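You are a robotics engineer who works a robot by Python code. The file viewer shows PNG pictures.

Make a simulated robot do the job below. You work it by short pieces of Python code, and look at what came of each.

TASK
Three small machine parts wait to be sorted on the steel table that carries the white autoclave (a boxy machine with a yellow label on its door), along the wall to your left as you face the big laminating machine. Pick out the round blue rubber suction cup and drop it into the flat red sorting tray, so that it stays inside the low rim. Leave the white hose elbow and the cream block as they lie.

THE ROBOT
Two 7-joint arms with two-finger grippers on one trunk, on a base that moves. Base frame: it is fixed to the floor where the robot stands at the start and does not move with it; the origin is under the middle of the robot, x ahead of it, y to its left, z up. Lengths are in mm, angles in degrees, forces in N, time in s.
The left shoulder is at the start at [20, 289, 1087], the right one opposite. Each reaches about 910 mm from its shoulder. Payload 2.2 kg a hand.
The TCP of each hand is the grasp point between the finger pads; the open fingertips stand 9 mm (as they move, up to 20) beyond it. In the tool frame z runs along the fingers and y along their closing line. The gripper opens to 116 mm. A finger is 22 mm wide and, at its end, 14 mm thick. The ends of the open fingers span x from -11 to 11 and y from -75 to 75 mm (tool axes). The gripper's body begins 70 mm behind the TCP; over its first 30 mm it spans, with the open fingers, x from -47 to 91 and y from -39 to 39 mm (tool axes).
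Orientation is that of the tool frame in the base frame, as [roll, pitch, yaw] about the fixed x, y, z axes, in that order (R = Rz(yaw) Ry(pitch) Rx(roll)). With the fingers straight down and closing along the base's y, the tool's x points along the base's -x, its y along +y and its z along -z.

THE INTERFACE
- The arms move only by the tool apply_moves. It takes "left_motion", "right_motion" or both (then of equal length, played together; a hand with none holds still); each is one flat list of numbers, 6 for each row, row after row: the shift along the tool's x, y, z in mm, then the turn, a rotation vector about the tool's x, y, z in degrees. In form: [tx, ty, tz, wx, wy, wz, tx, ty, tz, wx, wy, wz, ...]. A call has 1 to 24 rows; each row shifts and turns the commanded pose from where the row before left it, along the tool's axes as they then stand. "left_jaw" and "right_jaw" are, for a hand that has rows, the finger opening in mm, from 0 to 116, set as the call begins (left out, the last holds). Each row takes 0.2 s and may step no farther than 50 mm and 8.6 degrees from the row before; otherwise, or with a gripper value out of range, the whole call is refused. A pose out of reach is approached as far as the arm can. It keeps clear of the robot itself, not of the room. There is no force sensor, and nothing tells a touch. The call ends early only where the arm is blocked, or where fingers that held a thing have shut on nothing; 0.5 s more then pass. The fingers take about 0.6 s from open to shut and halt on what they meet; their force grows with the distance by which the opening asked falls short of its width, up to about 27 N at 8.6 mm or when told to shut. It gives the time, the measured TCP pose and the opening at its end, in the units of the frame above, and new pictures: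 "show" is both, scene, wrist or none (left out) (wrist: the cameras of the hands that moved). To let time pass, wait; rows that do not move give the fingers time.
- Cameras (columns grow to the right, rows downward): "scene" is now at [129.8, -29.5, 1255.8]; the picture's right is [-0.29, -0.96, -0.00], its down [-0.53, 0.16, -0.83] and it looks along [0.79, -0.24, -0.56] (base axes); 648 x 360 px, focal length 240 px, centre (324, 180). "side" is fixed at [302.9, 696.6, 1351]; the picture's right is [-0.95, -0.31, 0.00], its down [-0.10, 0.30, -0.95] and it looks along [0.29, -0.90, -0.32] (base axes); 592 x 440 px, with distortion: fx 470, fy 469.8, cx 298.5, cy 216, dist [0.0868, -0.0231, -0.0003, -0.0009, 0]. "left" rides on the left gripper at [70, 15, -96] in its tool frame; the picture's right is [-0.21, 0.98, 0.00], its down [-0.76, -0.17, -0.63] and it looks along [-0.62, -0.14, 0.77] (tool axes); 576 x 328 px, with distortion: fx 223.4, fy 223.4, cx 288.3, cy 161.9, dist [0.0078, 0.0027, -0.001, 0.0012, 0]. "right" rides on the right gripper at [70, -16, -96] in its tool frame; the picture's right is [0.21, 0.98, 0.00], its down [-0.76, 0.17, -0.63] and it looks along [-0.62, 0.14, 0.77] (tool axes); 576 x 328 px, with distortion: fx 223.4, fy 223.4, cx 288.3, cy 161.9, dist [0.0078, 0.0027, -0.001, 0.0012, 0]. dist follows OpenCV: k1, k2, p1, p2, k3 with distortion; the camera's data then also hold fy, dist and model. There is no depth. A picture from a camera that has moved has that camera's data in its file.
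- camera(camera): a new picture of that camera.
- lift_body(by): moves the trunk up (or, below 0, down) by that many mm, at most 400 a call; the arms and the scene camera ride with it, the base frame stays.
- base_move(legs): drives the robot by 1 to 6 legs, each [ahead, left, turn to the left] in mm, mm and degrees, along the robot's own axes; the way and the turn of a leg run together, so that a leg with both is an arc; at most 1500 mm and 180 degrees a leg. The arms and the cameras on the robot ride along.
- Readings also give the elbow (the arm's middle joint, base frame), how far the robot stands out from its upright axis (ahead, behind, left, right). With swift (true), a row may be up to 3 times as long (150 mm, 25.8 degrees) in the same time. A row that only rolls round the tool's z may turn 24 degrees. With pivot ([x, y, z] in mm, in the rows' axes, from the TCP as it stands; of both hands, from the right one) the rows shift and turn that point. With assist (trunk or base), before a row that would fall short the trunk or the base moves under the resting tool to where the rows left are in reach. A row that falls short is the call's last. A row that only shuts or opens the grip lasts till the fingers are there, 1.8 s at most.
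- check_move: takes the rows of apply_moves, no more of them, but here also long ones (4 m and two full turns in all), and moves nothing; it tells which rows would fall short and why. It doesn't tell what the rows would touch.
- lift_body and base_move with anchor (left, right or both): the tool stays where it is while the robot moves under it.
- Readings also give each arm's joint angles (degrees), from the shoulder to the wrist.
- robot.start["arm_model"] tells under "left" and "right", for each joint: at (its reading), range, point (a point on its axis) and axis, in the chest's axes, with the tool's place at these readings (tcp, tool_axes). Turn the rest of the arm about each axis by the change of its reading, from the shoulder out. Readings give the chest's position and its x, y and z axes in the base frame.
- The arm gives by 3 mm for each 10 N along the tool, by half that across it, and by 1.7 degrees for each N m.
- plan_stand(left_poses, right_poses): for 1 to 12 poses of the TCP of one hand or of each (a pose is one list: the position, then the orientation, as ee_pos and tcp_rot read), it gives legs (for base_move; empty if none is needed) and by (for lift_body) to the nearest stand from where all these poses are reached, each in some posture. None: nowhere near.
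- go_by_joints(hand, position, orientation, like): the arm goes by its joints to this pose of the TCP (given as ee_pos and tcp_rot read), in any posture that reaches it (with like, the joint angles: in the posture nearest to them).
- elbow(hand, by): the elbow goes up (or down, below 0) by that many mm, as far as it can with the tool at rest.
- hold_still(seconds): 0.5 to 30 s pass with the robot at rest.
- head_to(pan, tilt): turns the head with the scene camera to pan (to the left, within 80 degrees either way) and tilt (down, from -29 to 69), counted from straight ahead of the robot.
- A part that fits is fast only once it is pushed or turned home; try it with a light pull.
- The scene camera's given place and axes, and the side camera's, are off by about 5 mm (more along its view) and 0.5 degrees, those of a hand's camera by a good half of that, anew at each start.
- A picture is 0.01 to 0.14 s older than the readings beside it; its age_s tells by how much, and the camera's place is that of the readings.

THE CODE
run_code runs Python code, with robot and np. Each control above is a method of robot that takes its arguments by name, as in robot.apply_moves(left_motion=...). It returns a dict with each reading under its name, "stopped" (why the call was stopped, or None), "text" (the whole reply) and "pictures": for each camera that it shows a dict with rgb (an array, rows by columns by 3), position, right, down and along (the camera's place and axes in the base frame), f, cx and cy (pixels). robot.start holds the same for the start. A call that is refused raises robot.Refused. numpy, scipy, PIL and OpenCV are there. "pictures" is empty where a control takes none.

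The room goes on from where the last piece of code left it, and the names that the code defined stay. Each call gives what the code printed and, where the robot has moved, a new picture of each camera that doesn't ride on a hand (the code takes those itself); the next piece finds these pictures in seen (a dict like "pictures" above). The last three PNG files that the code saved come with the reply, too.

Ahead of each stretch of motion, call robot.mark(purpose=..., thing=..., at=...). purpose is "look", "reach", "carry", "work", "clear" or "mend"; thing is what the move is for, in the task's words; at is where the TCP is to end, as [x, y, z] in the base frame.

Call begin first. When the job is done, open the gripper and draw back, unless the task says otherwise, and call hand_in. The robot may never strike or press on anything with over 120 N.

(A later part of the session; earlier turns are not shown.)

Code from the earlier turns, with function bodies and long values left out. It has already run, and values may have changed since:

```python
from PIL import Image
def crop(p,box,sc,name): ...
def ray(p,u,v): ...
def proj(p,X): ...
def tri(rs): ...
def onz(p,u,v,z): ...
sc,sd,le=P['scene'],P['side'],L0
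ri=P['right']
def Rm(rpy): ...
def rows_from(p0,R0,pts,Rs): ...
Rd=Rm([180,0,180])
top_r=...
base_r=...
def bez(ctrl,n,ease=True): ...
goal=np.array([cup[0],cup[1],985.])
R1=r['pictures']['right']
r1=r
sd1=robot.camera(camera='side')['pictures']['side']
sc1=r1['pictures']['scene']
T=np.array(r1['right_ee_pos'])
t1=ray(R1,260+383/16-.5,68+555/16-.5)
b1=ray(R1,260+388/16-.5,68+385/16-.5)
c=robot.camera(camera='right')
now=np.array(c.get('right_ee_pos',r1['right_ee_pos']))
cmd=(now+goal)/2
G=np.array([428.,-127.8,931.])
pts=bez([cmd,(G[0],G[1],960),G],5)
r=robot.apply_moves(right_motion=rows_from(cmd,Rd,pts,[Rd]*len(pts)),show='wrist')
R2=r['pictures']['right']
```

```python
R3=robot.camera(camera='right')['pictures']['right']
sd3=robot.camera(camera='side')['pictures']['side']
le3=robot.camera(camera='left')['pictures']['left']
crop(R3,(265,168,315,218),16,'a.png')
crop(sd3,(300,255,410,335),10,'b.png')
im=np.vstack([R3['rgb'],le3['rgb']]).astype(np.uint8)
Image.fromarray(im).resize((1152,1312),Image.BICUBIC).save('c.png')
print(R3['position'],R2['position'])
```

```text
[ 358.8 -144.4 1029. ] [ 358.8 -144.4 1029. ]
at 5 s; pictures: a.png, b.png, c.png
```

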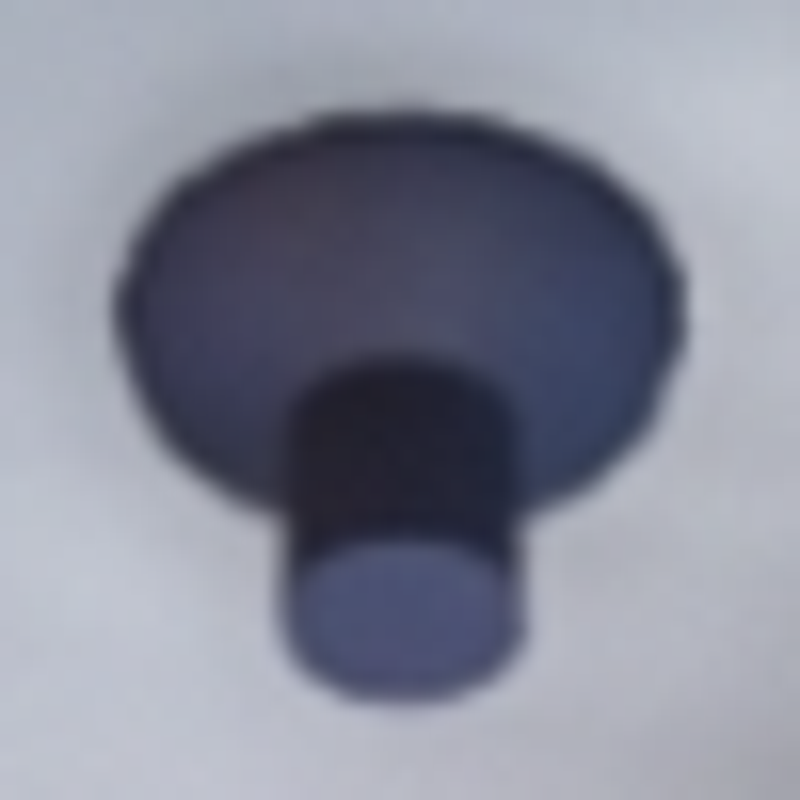

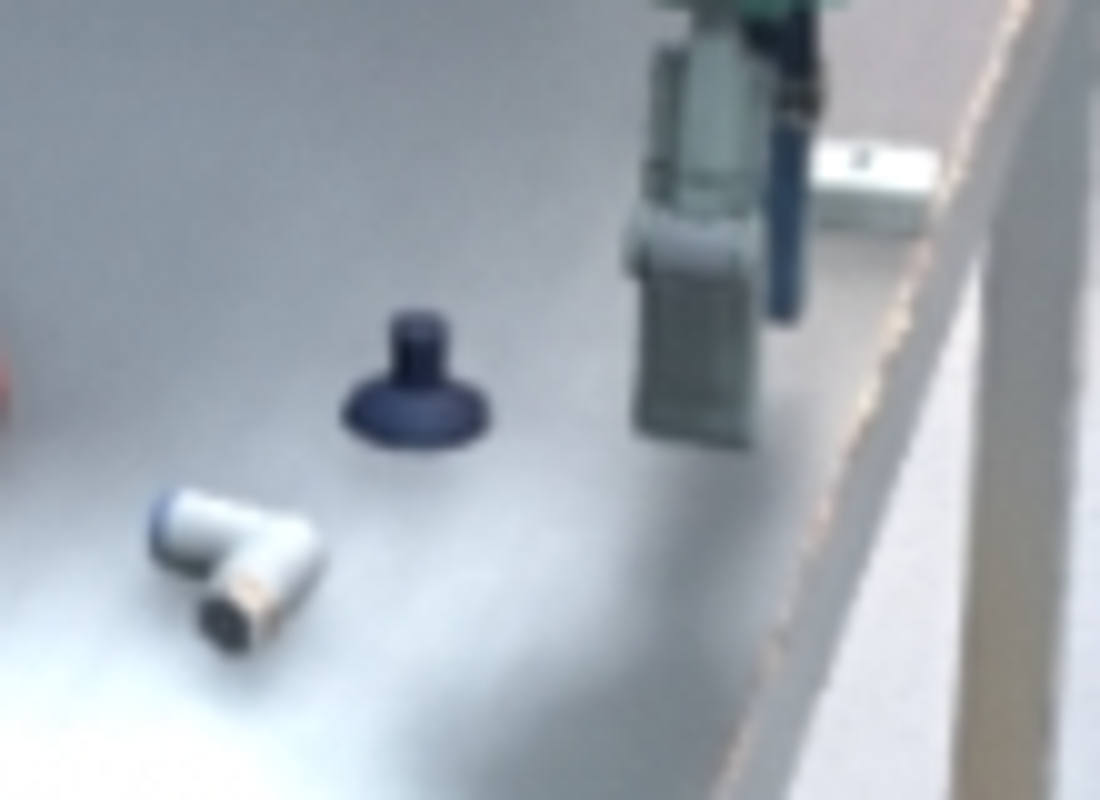

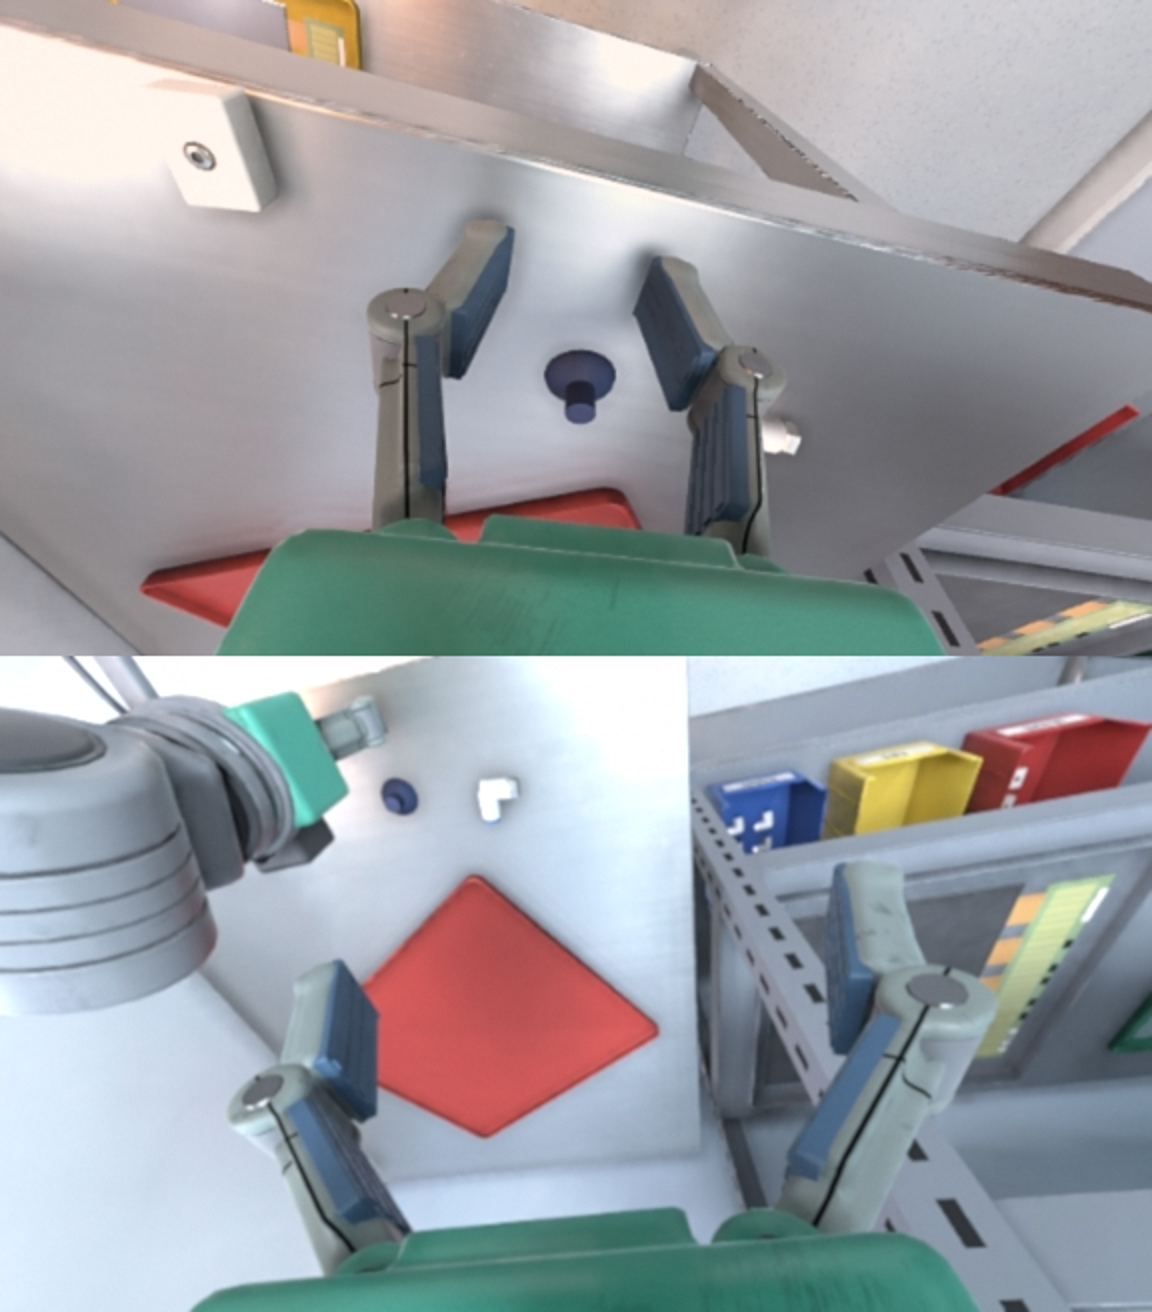

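```python
print('wrist',onz(R3,265+404/16-.5,168+618/16-.5,922),onz(R3,265+400/16-.5,168+322/16-.5,902))
print('side shift',onz(sd3,300+41.7-.5,255+41.2-.5,905)-onz(sd,300+71.4-.5,255+42.4-.5,905))
print('left',onz(le3,400/2-.5,(796-656)/2-.5,902), onz(le,155+375/20-.5,15+362/20-.5,902))
print('elbow',onz(le3,478/2,(790-656)/2,908),onz(le3,482/2,(820-656)/2,908))
# fingertip corners as the wrist camera sees them
for z in (912,914,916):
    q=np.array([onz(R3,200+u/6-.5,70+v/6-.5,z) for u,v in ((342,265),(322,445),(762,350),(700,518))])
    print(z,q.mean(0),q[2,1]-q[0,1],q[1,0]-q[0,0])
```

```text
wrist [ 484.  -115.5  922. ] [ 485.1 -115.3  902. ]
side shift [56.1 13.6  0. ]
left [ 481.9 -114.1  902. ] [ 426.1 -128.6  902. ]
elbow [490.5 -48.2 908. ] [513.7 -53.3 908. ]
912 [ 431.275 -128.025  912.   ] 42.20000000000002 21.100000000000023
914 [ 430.05 -128.3   914.  ] 41.39999999999999 20.80000000000001
916 [ 428.825 -128.575  916.   ] 40.69999999999999 20.400000000000034
at 5 s; pictures: none, as the robot has not moved
```

```python
now=np.array(r['right_ee_pos'])
G=np.array([482.5,-115.,930.5])
pts=bez([now,(445,-115,932),G],5)
robot.mark(purpose='reach',thing='blue rubber suction cup',at=G.tolist())
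r=robot.apply_moves(right_motion=rows_from(now,Rd,pts,[Rd]*len(pts)),show='wrist')
print(r['stopped'],r['right_ee_pos'],r['right_tcp_rot'],r['right_opening'])
R4=r['pictures']['right']
crop(R4,(200,70,380,210),6,'a.png')
crop(robot.camera(camera='side')['pictures']['side'],(300,255,410,335),10,'b.png')
```

```text
None [482.4, -115.2, 931.4] [180.0, -0.3, -179.9] 40.4
at 6 s; pictures: scene, side, a.png, b.png
```

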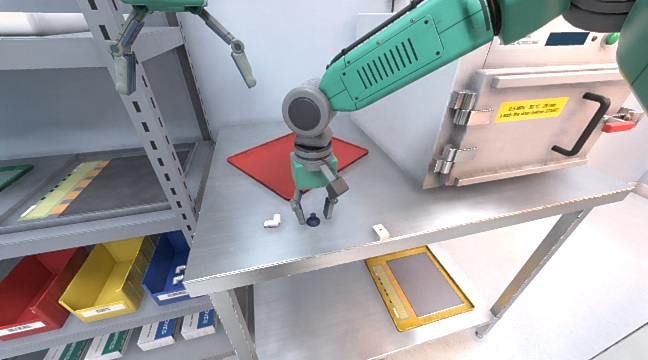

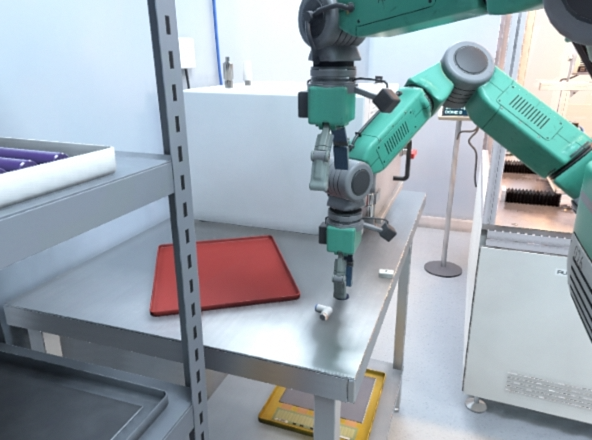

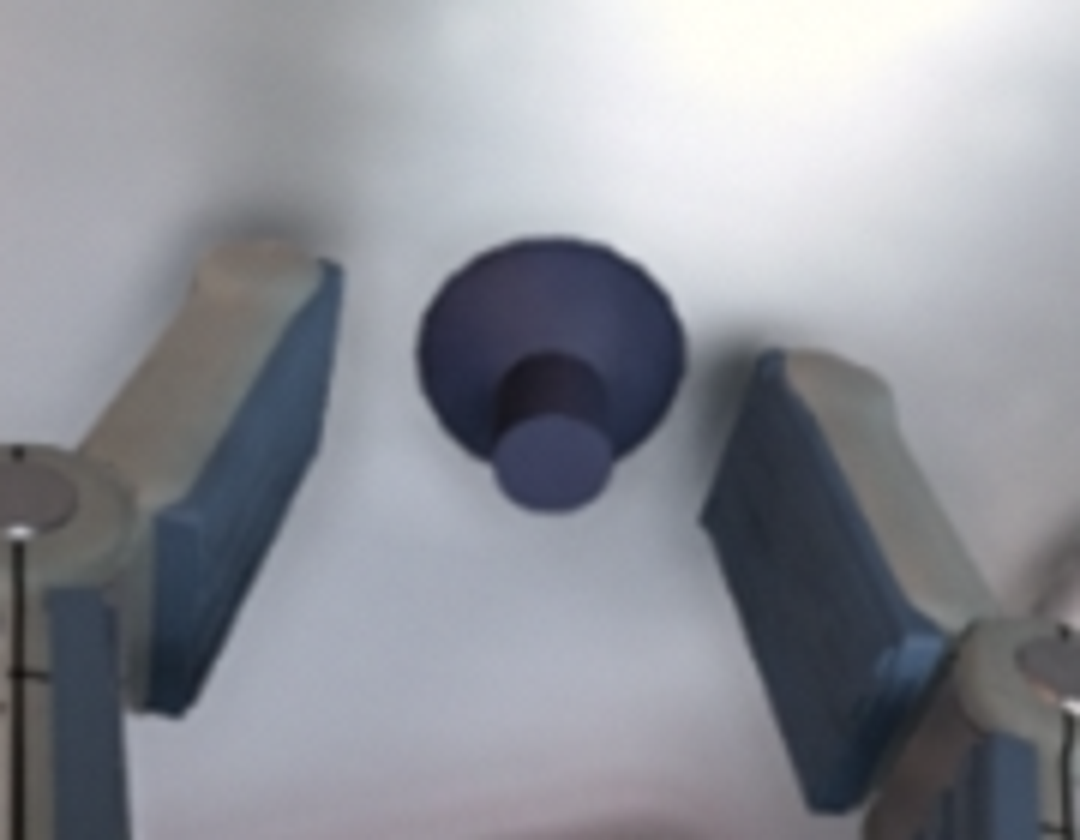

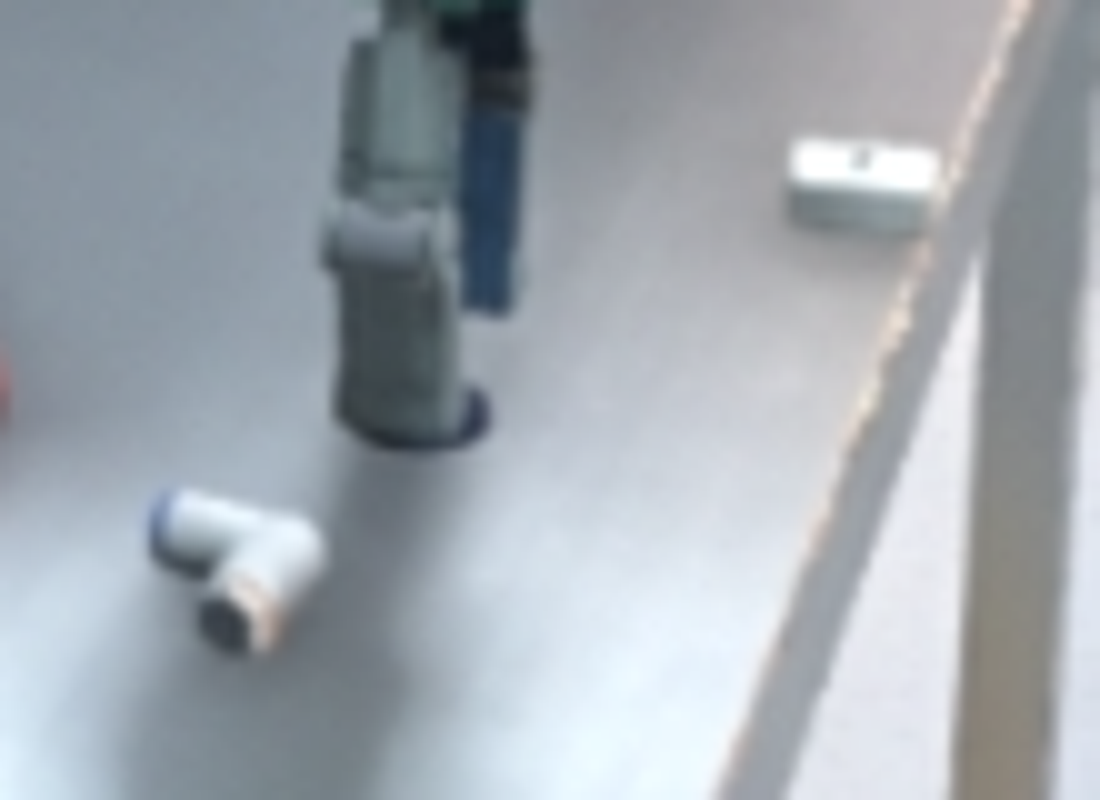

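```python
r=robot.apply_moves(right_motion=[0,0,0,0,0,0],right_jaw=0,show='wrist')
print(r['stopped'],r['right_ee_pos'],r['right_tcp_rot'],r['right_opening'])
crop(r['pictures']['right'],(200,70,380,210),6,'a.png')
print([onz(le,u,v,910) for u,v in ((237.5,109),(329,187),(242.5,240))],onz(ri,235,204,910))
now=np.array(r['right_ee_pos'])
D=np.array([680.,-130.,938.])
pts=bez([now,now+[0,0,75],(680,-135,1010),D],12)
print(pts.round(0))
carry=rows_from(now,Rd,pts,[Rd]*len(pts))
print(robot.check_move(right_motion=carry)['text'])
```

```text
None [482.2, -115.6, 931.8] [180.0, 0.1, 180.0] 11.1
[array([558.2, -76.3, 910. ]), array([792.2,  63.7, 910. ]), array([ 962.5, -212. ,  910. ])] [ 725.1 -350.2  910. ]
[[ 483. -116.  941.]
 [ 489. -116.  955.]
 [ 504. -118.  969.]
 [ 526. -120.  980.]
 [ 552. -122.  987.]
 [ 580. -125.  990.]
 [ 608. -127.  989.]
 [ 634. -129.  984.]
 [ 657. -130.  974.]
 [ 672. -131.  961.]
 [ 679. -131.  947.]
 [ 680. -130.  938.]]
every row is in reach
at 7 s; pictures: scene, side, a.png
```

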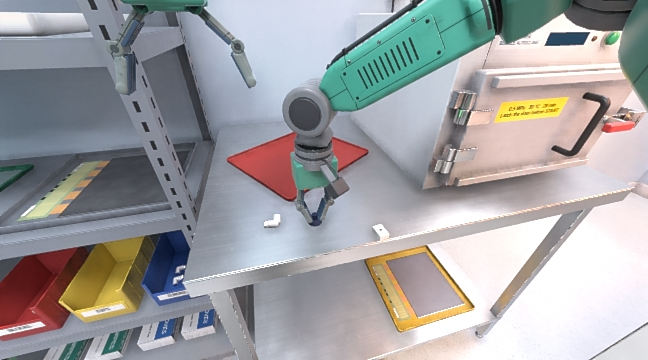

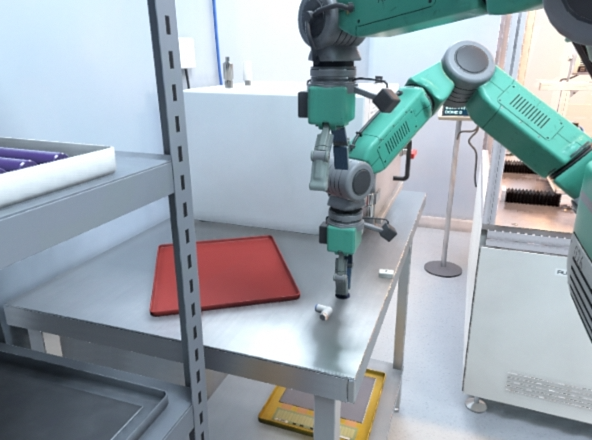

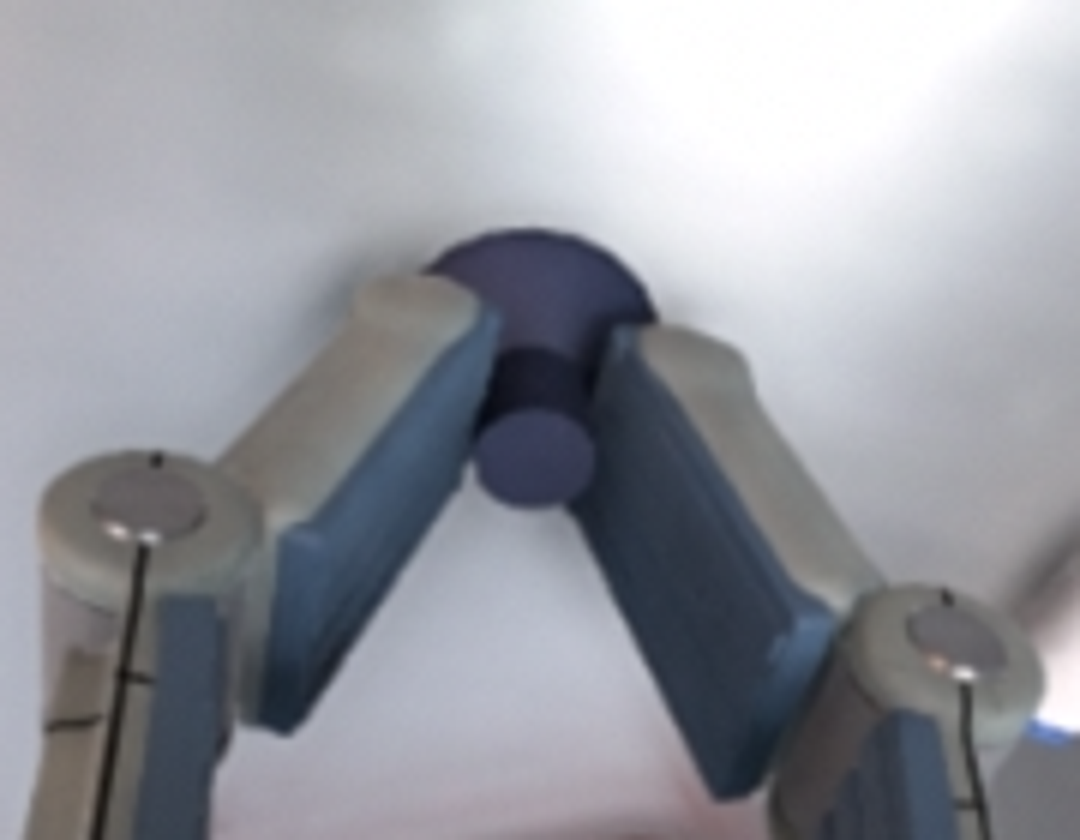

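```python
robot.mark(purpose='carry',thing='blue rubber suction cup into the red sorting tray',at=D.tolist())
r=robot.apply_moves(right_motion=carry,show='wrist')
print(r['text'])
crop(r['pictures']['right'],(0,0,576,328),2,'a.png')
crop(robot.camera(camera='side')['pictures']['side'],(140,215,320,325),6,'b.png')
```

```text
clock: 10.0
left_ee_pos: [473.0, 34.8, 1184.5]
left_tcp_rot: [179.9, -0.1, -180.0]
left_opening: 114.5
left_joint angles: [157.1, -8.1, 32.4, 73.7, -5.9, -82.7, 33.6]
left_elbow: [181.8, 222.4, 1407.8]
right_ee_pos: [681.6, -130.6, 938.5]
right_tcp_rot: [180.0, 0.0, 180.0]
right_opening: 11.1
right_joint angles: [109.4, 0.1, 45.3, 40.4, -43.1, -79.7, 27.8]
right_elbow: [373.1, -270.9, 1185.2]
right joints allow a turn about the tool's z of: [150.0, -200.0]
trunk travel left (down, up): [-230.0, 260.0]
robot x, y, heading: [1.9, 2.5, -0.1]
stands out: [734.0, 274.0, 353.0, 360.0]
chest position: [5.1, 0.2, 1085.8]
chest axes: [[1.0, 0.0, -0.0048], [0.0, 1.0, 0.0006], [0.0048, -0.0006, 1.0]]
head pan, tilt: [-16.9, 33.7]
at 10 s; pictures: scene, side, a.png, b.png
```

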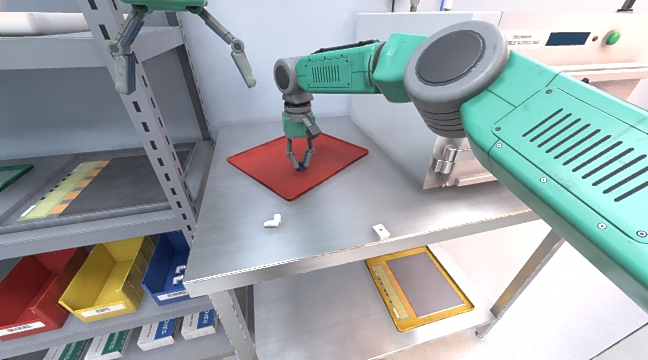

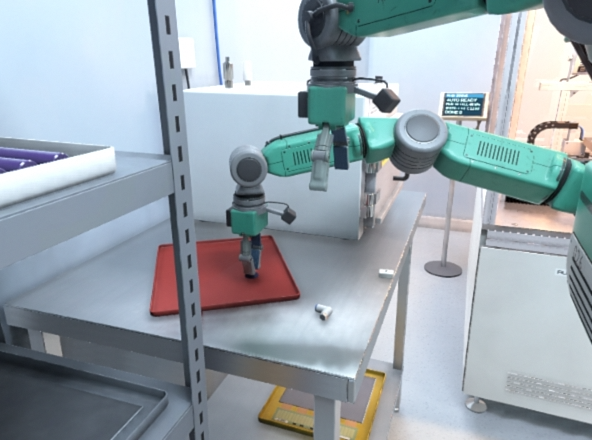

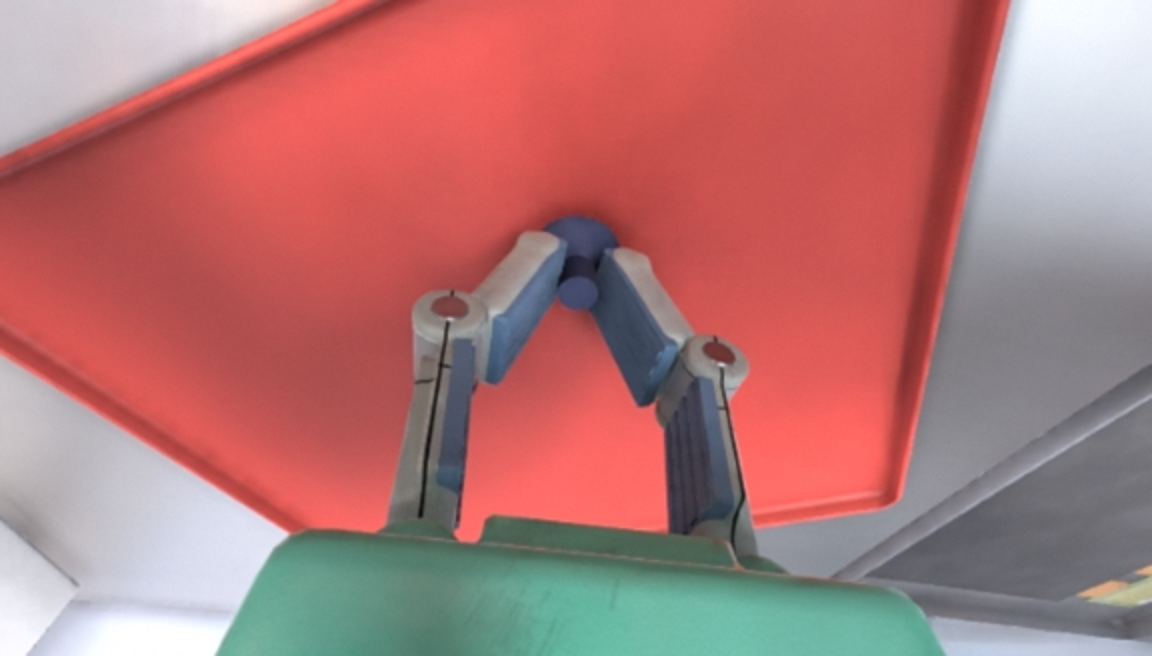

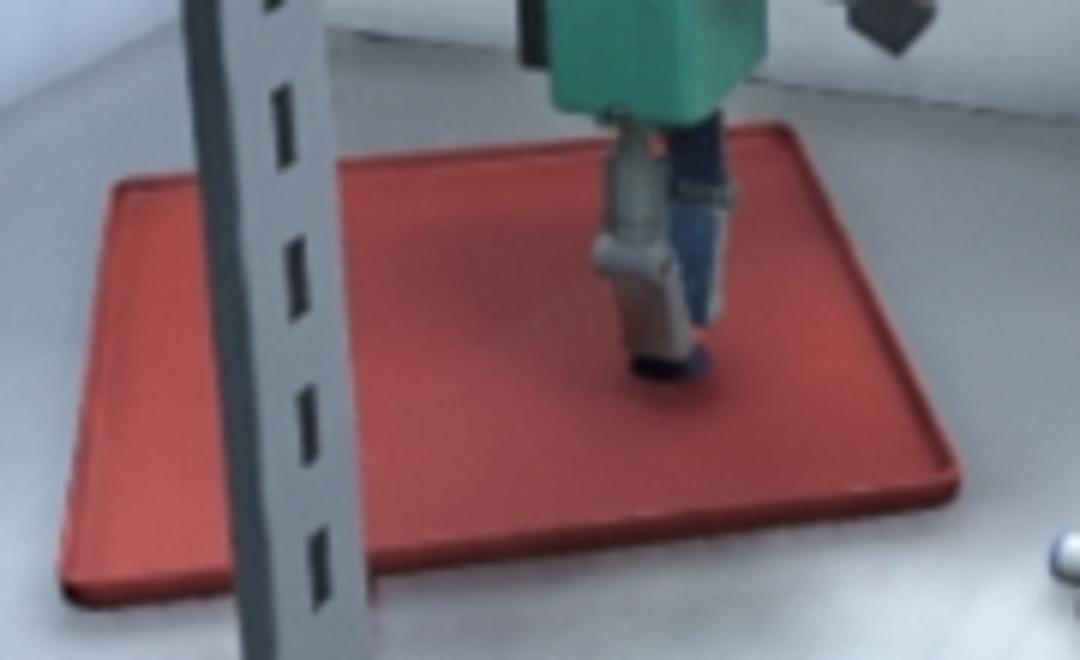

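```python
now=np.array(r['right_ee_pos'])
E=np.array([625.,-145.,1060.])
pts=bez([now,now+[0,0,70],E],7)
back=rows_from(now,Rd,pts,[Rd]*len(pts))
print(robot.check_move(right_motion=back)['text'])
robot.mark(purpose='clear',thing='blue rubber suction cup',at=E.tolist())
r=robot.apply_moves(right_motion=[0,0,0,0,0,0],right_jaw=50)
print(r['stopped'],r['right_opening'])
if r['right_opening']>30:
    r=robot.apply_moves(right_motion=back,show='wrist')
    print(r['stopped'],r['right_ee_pos'],r['right_opening'])
    crop(r['pictures']['right'],(0,0,576,328),2,'a.png')
s=robot.camera(camera='side')['pictures']['side']
im=np.vstack([sd['rgb'][220:330,140:410],s['rgb'][220:330,140:410]]).astype(np.uint8)
Image.fromarray(im).resize((1080,880),Image.BICUBIC).save('b.png')
```

```text
every row is in reach
None 48.7
None [623.8, -143.0, 1057.8] 48.7
at 14 s; pictures: scene, side, a.png, b.png
```

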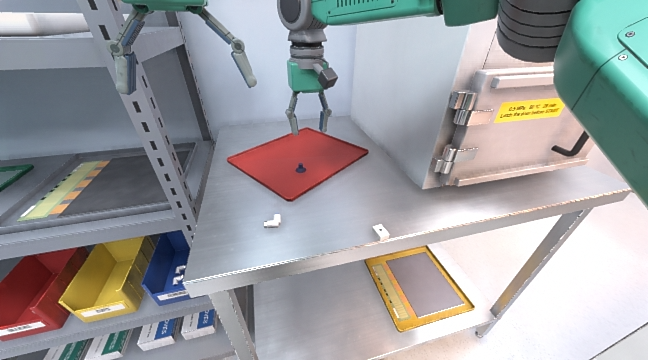

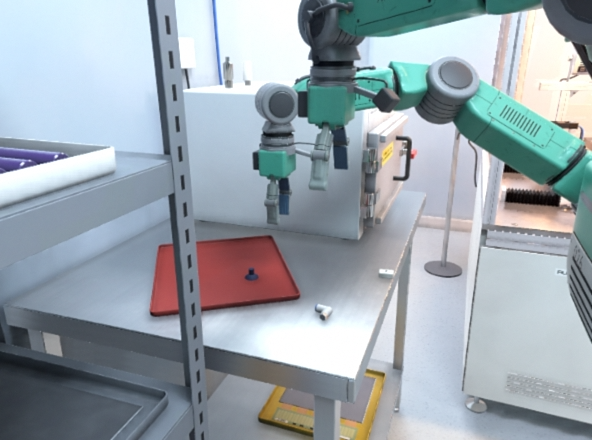

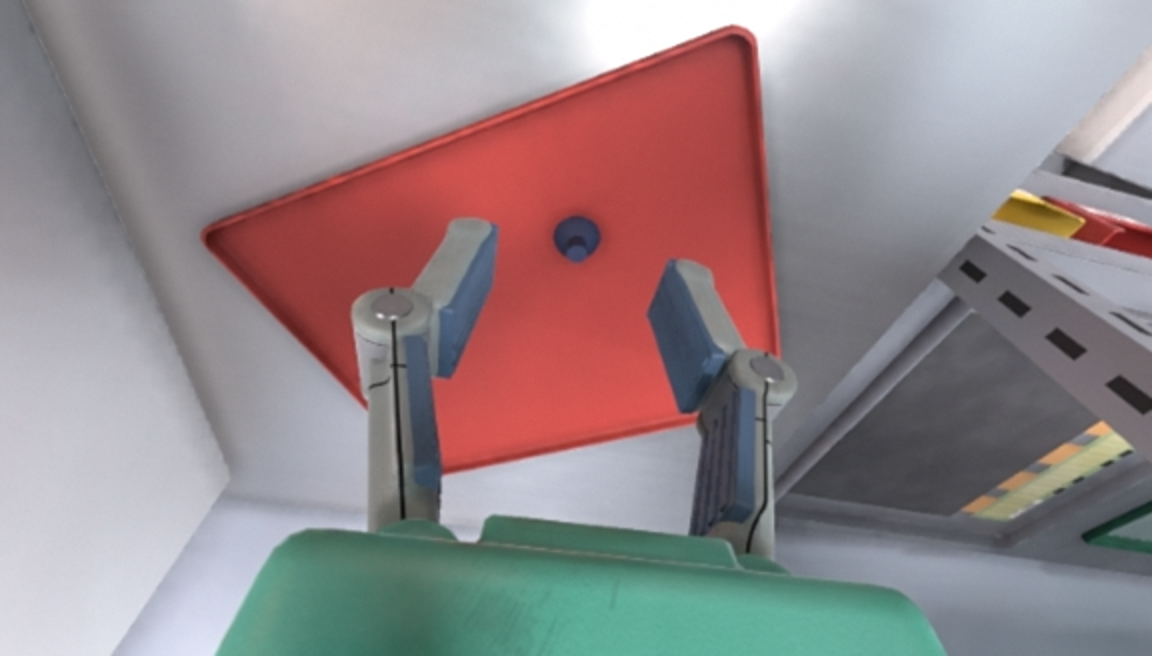

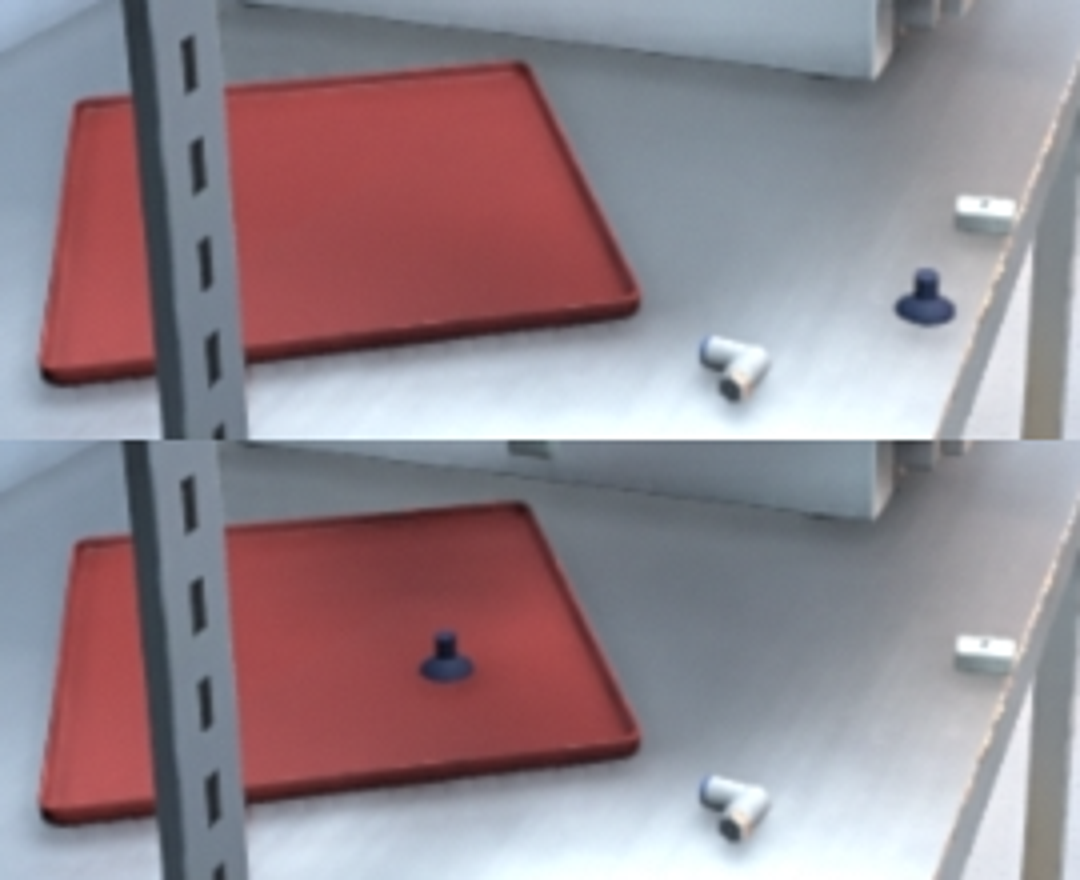

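Request:
hand_in()

```text
Handed in.
```

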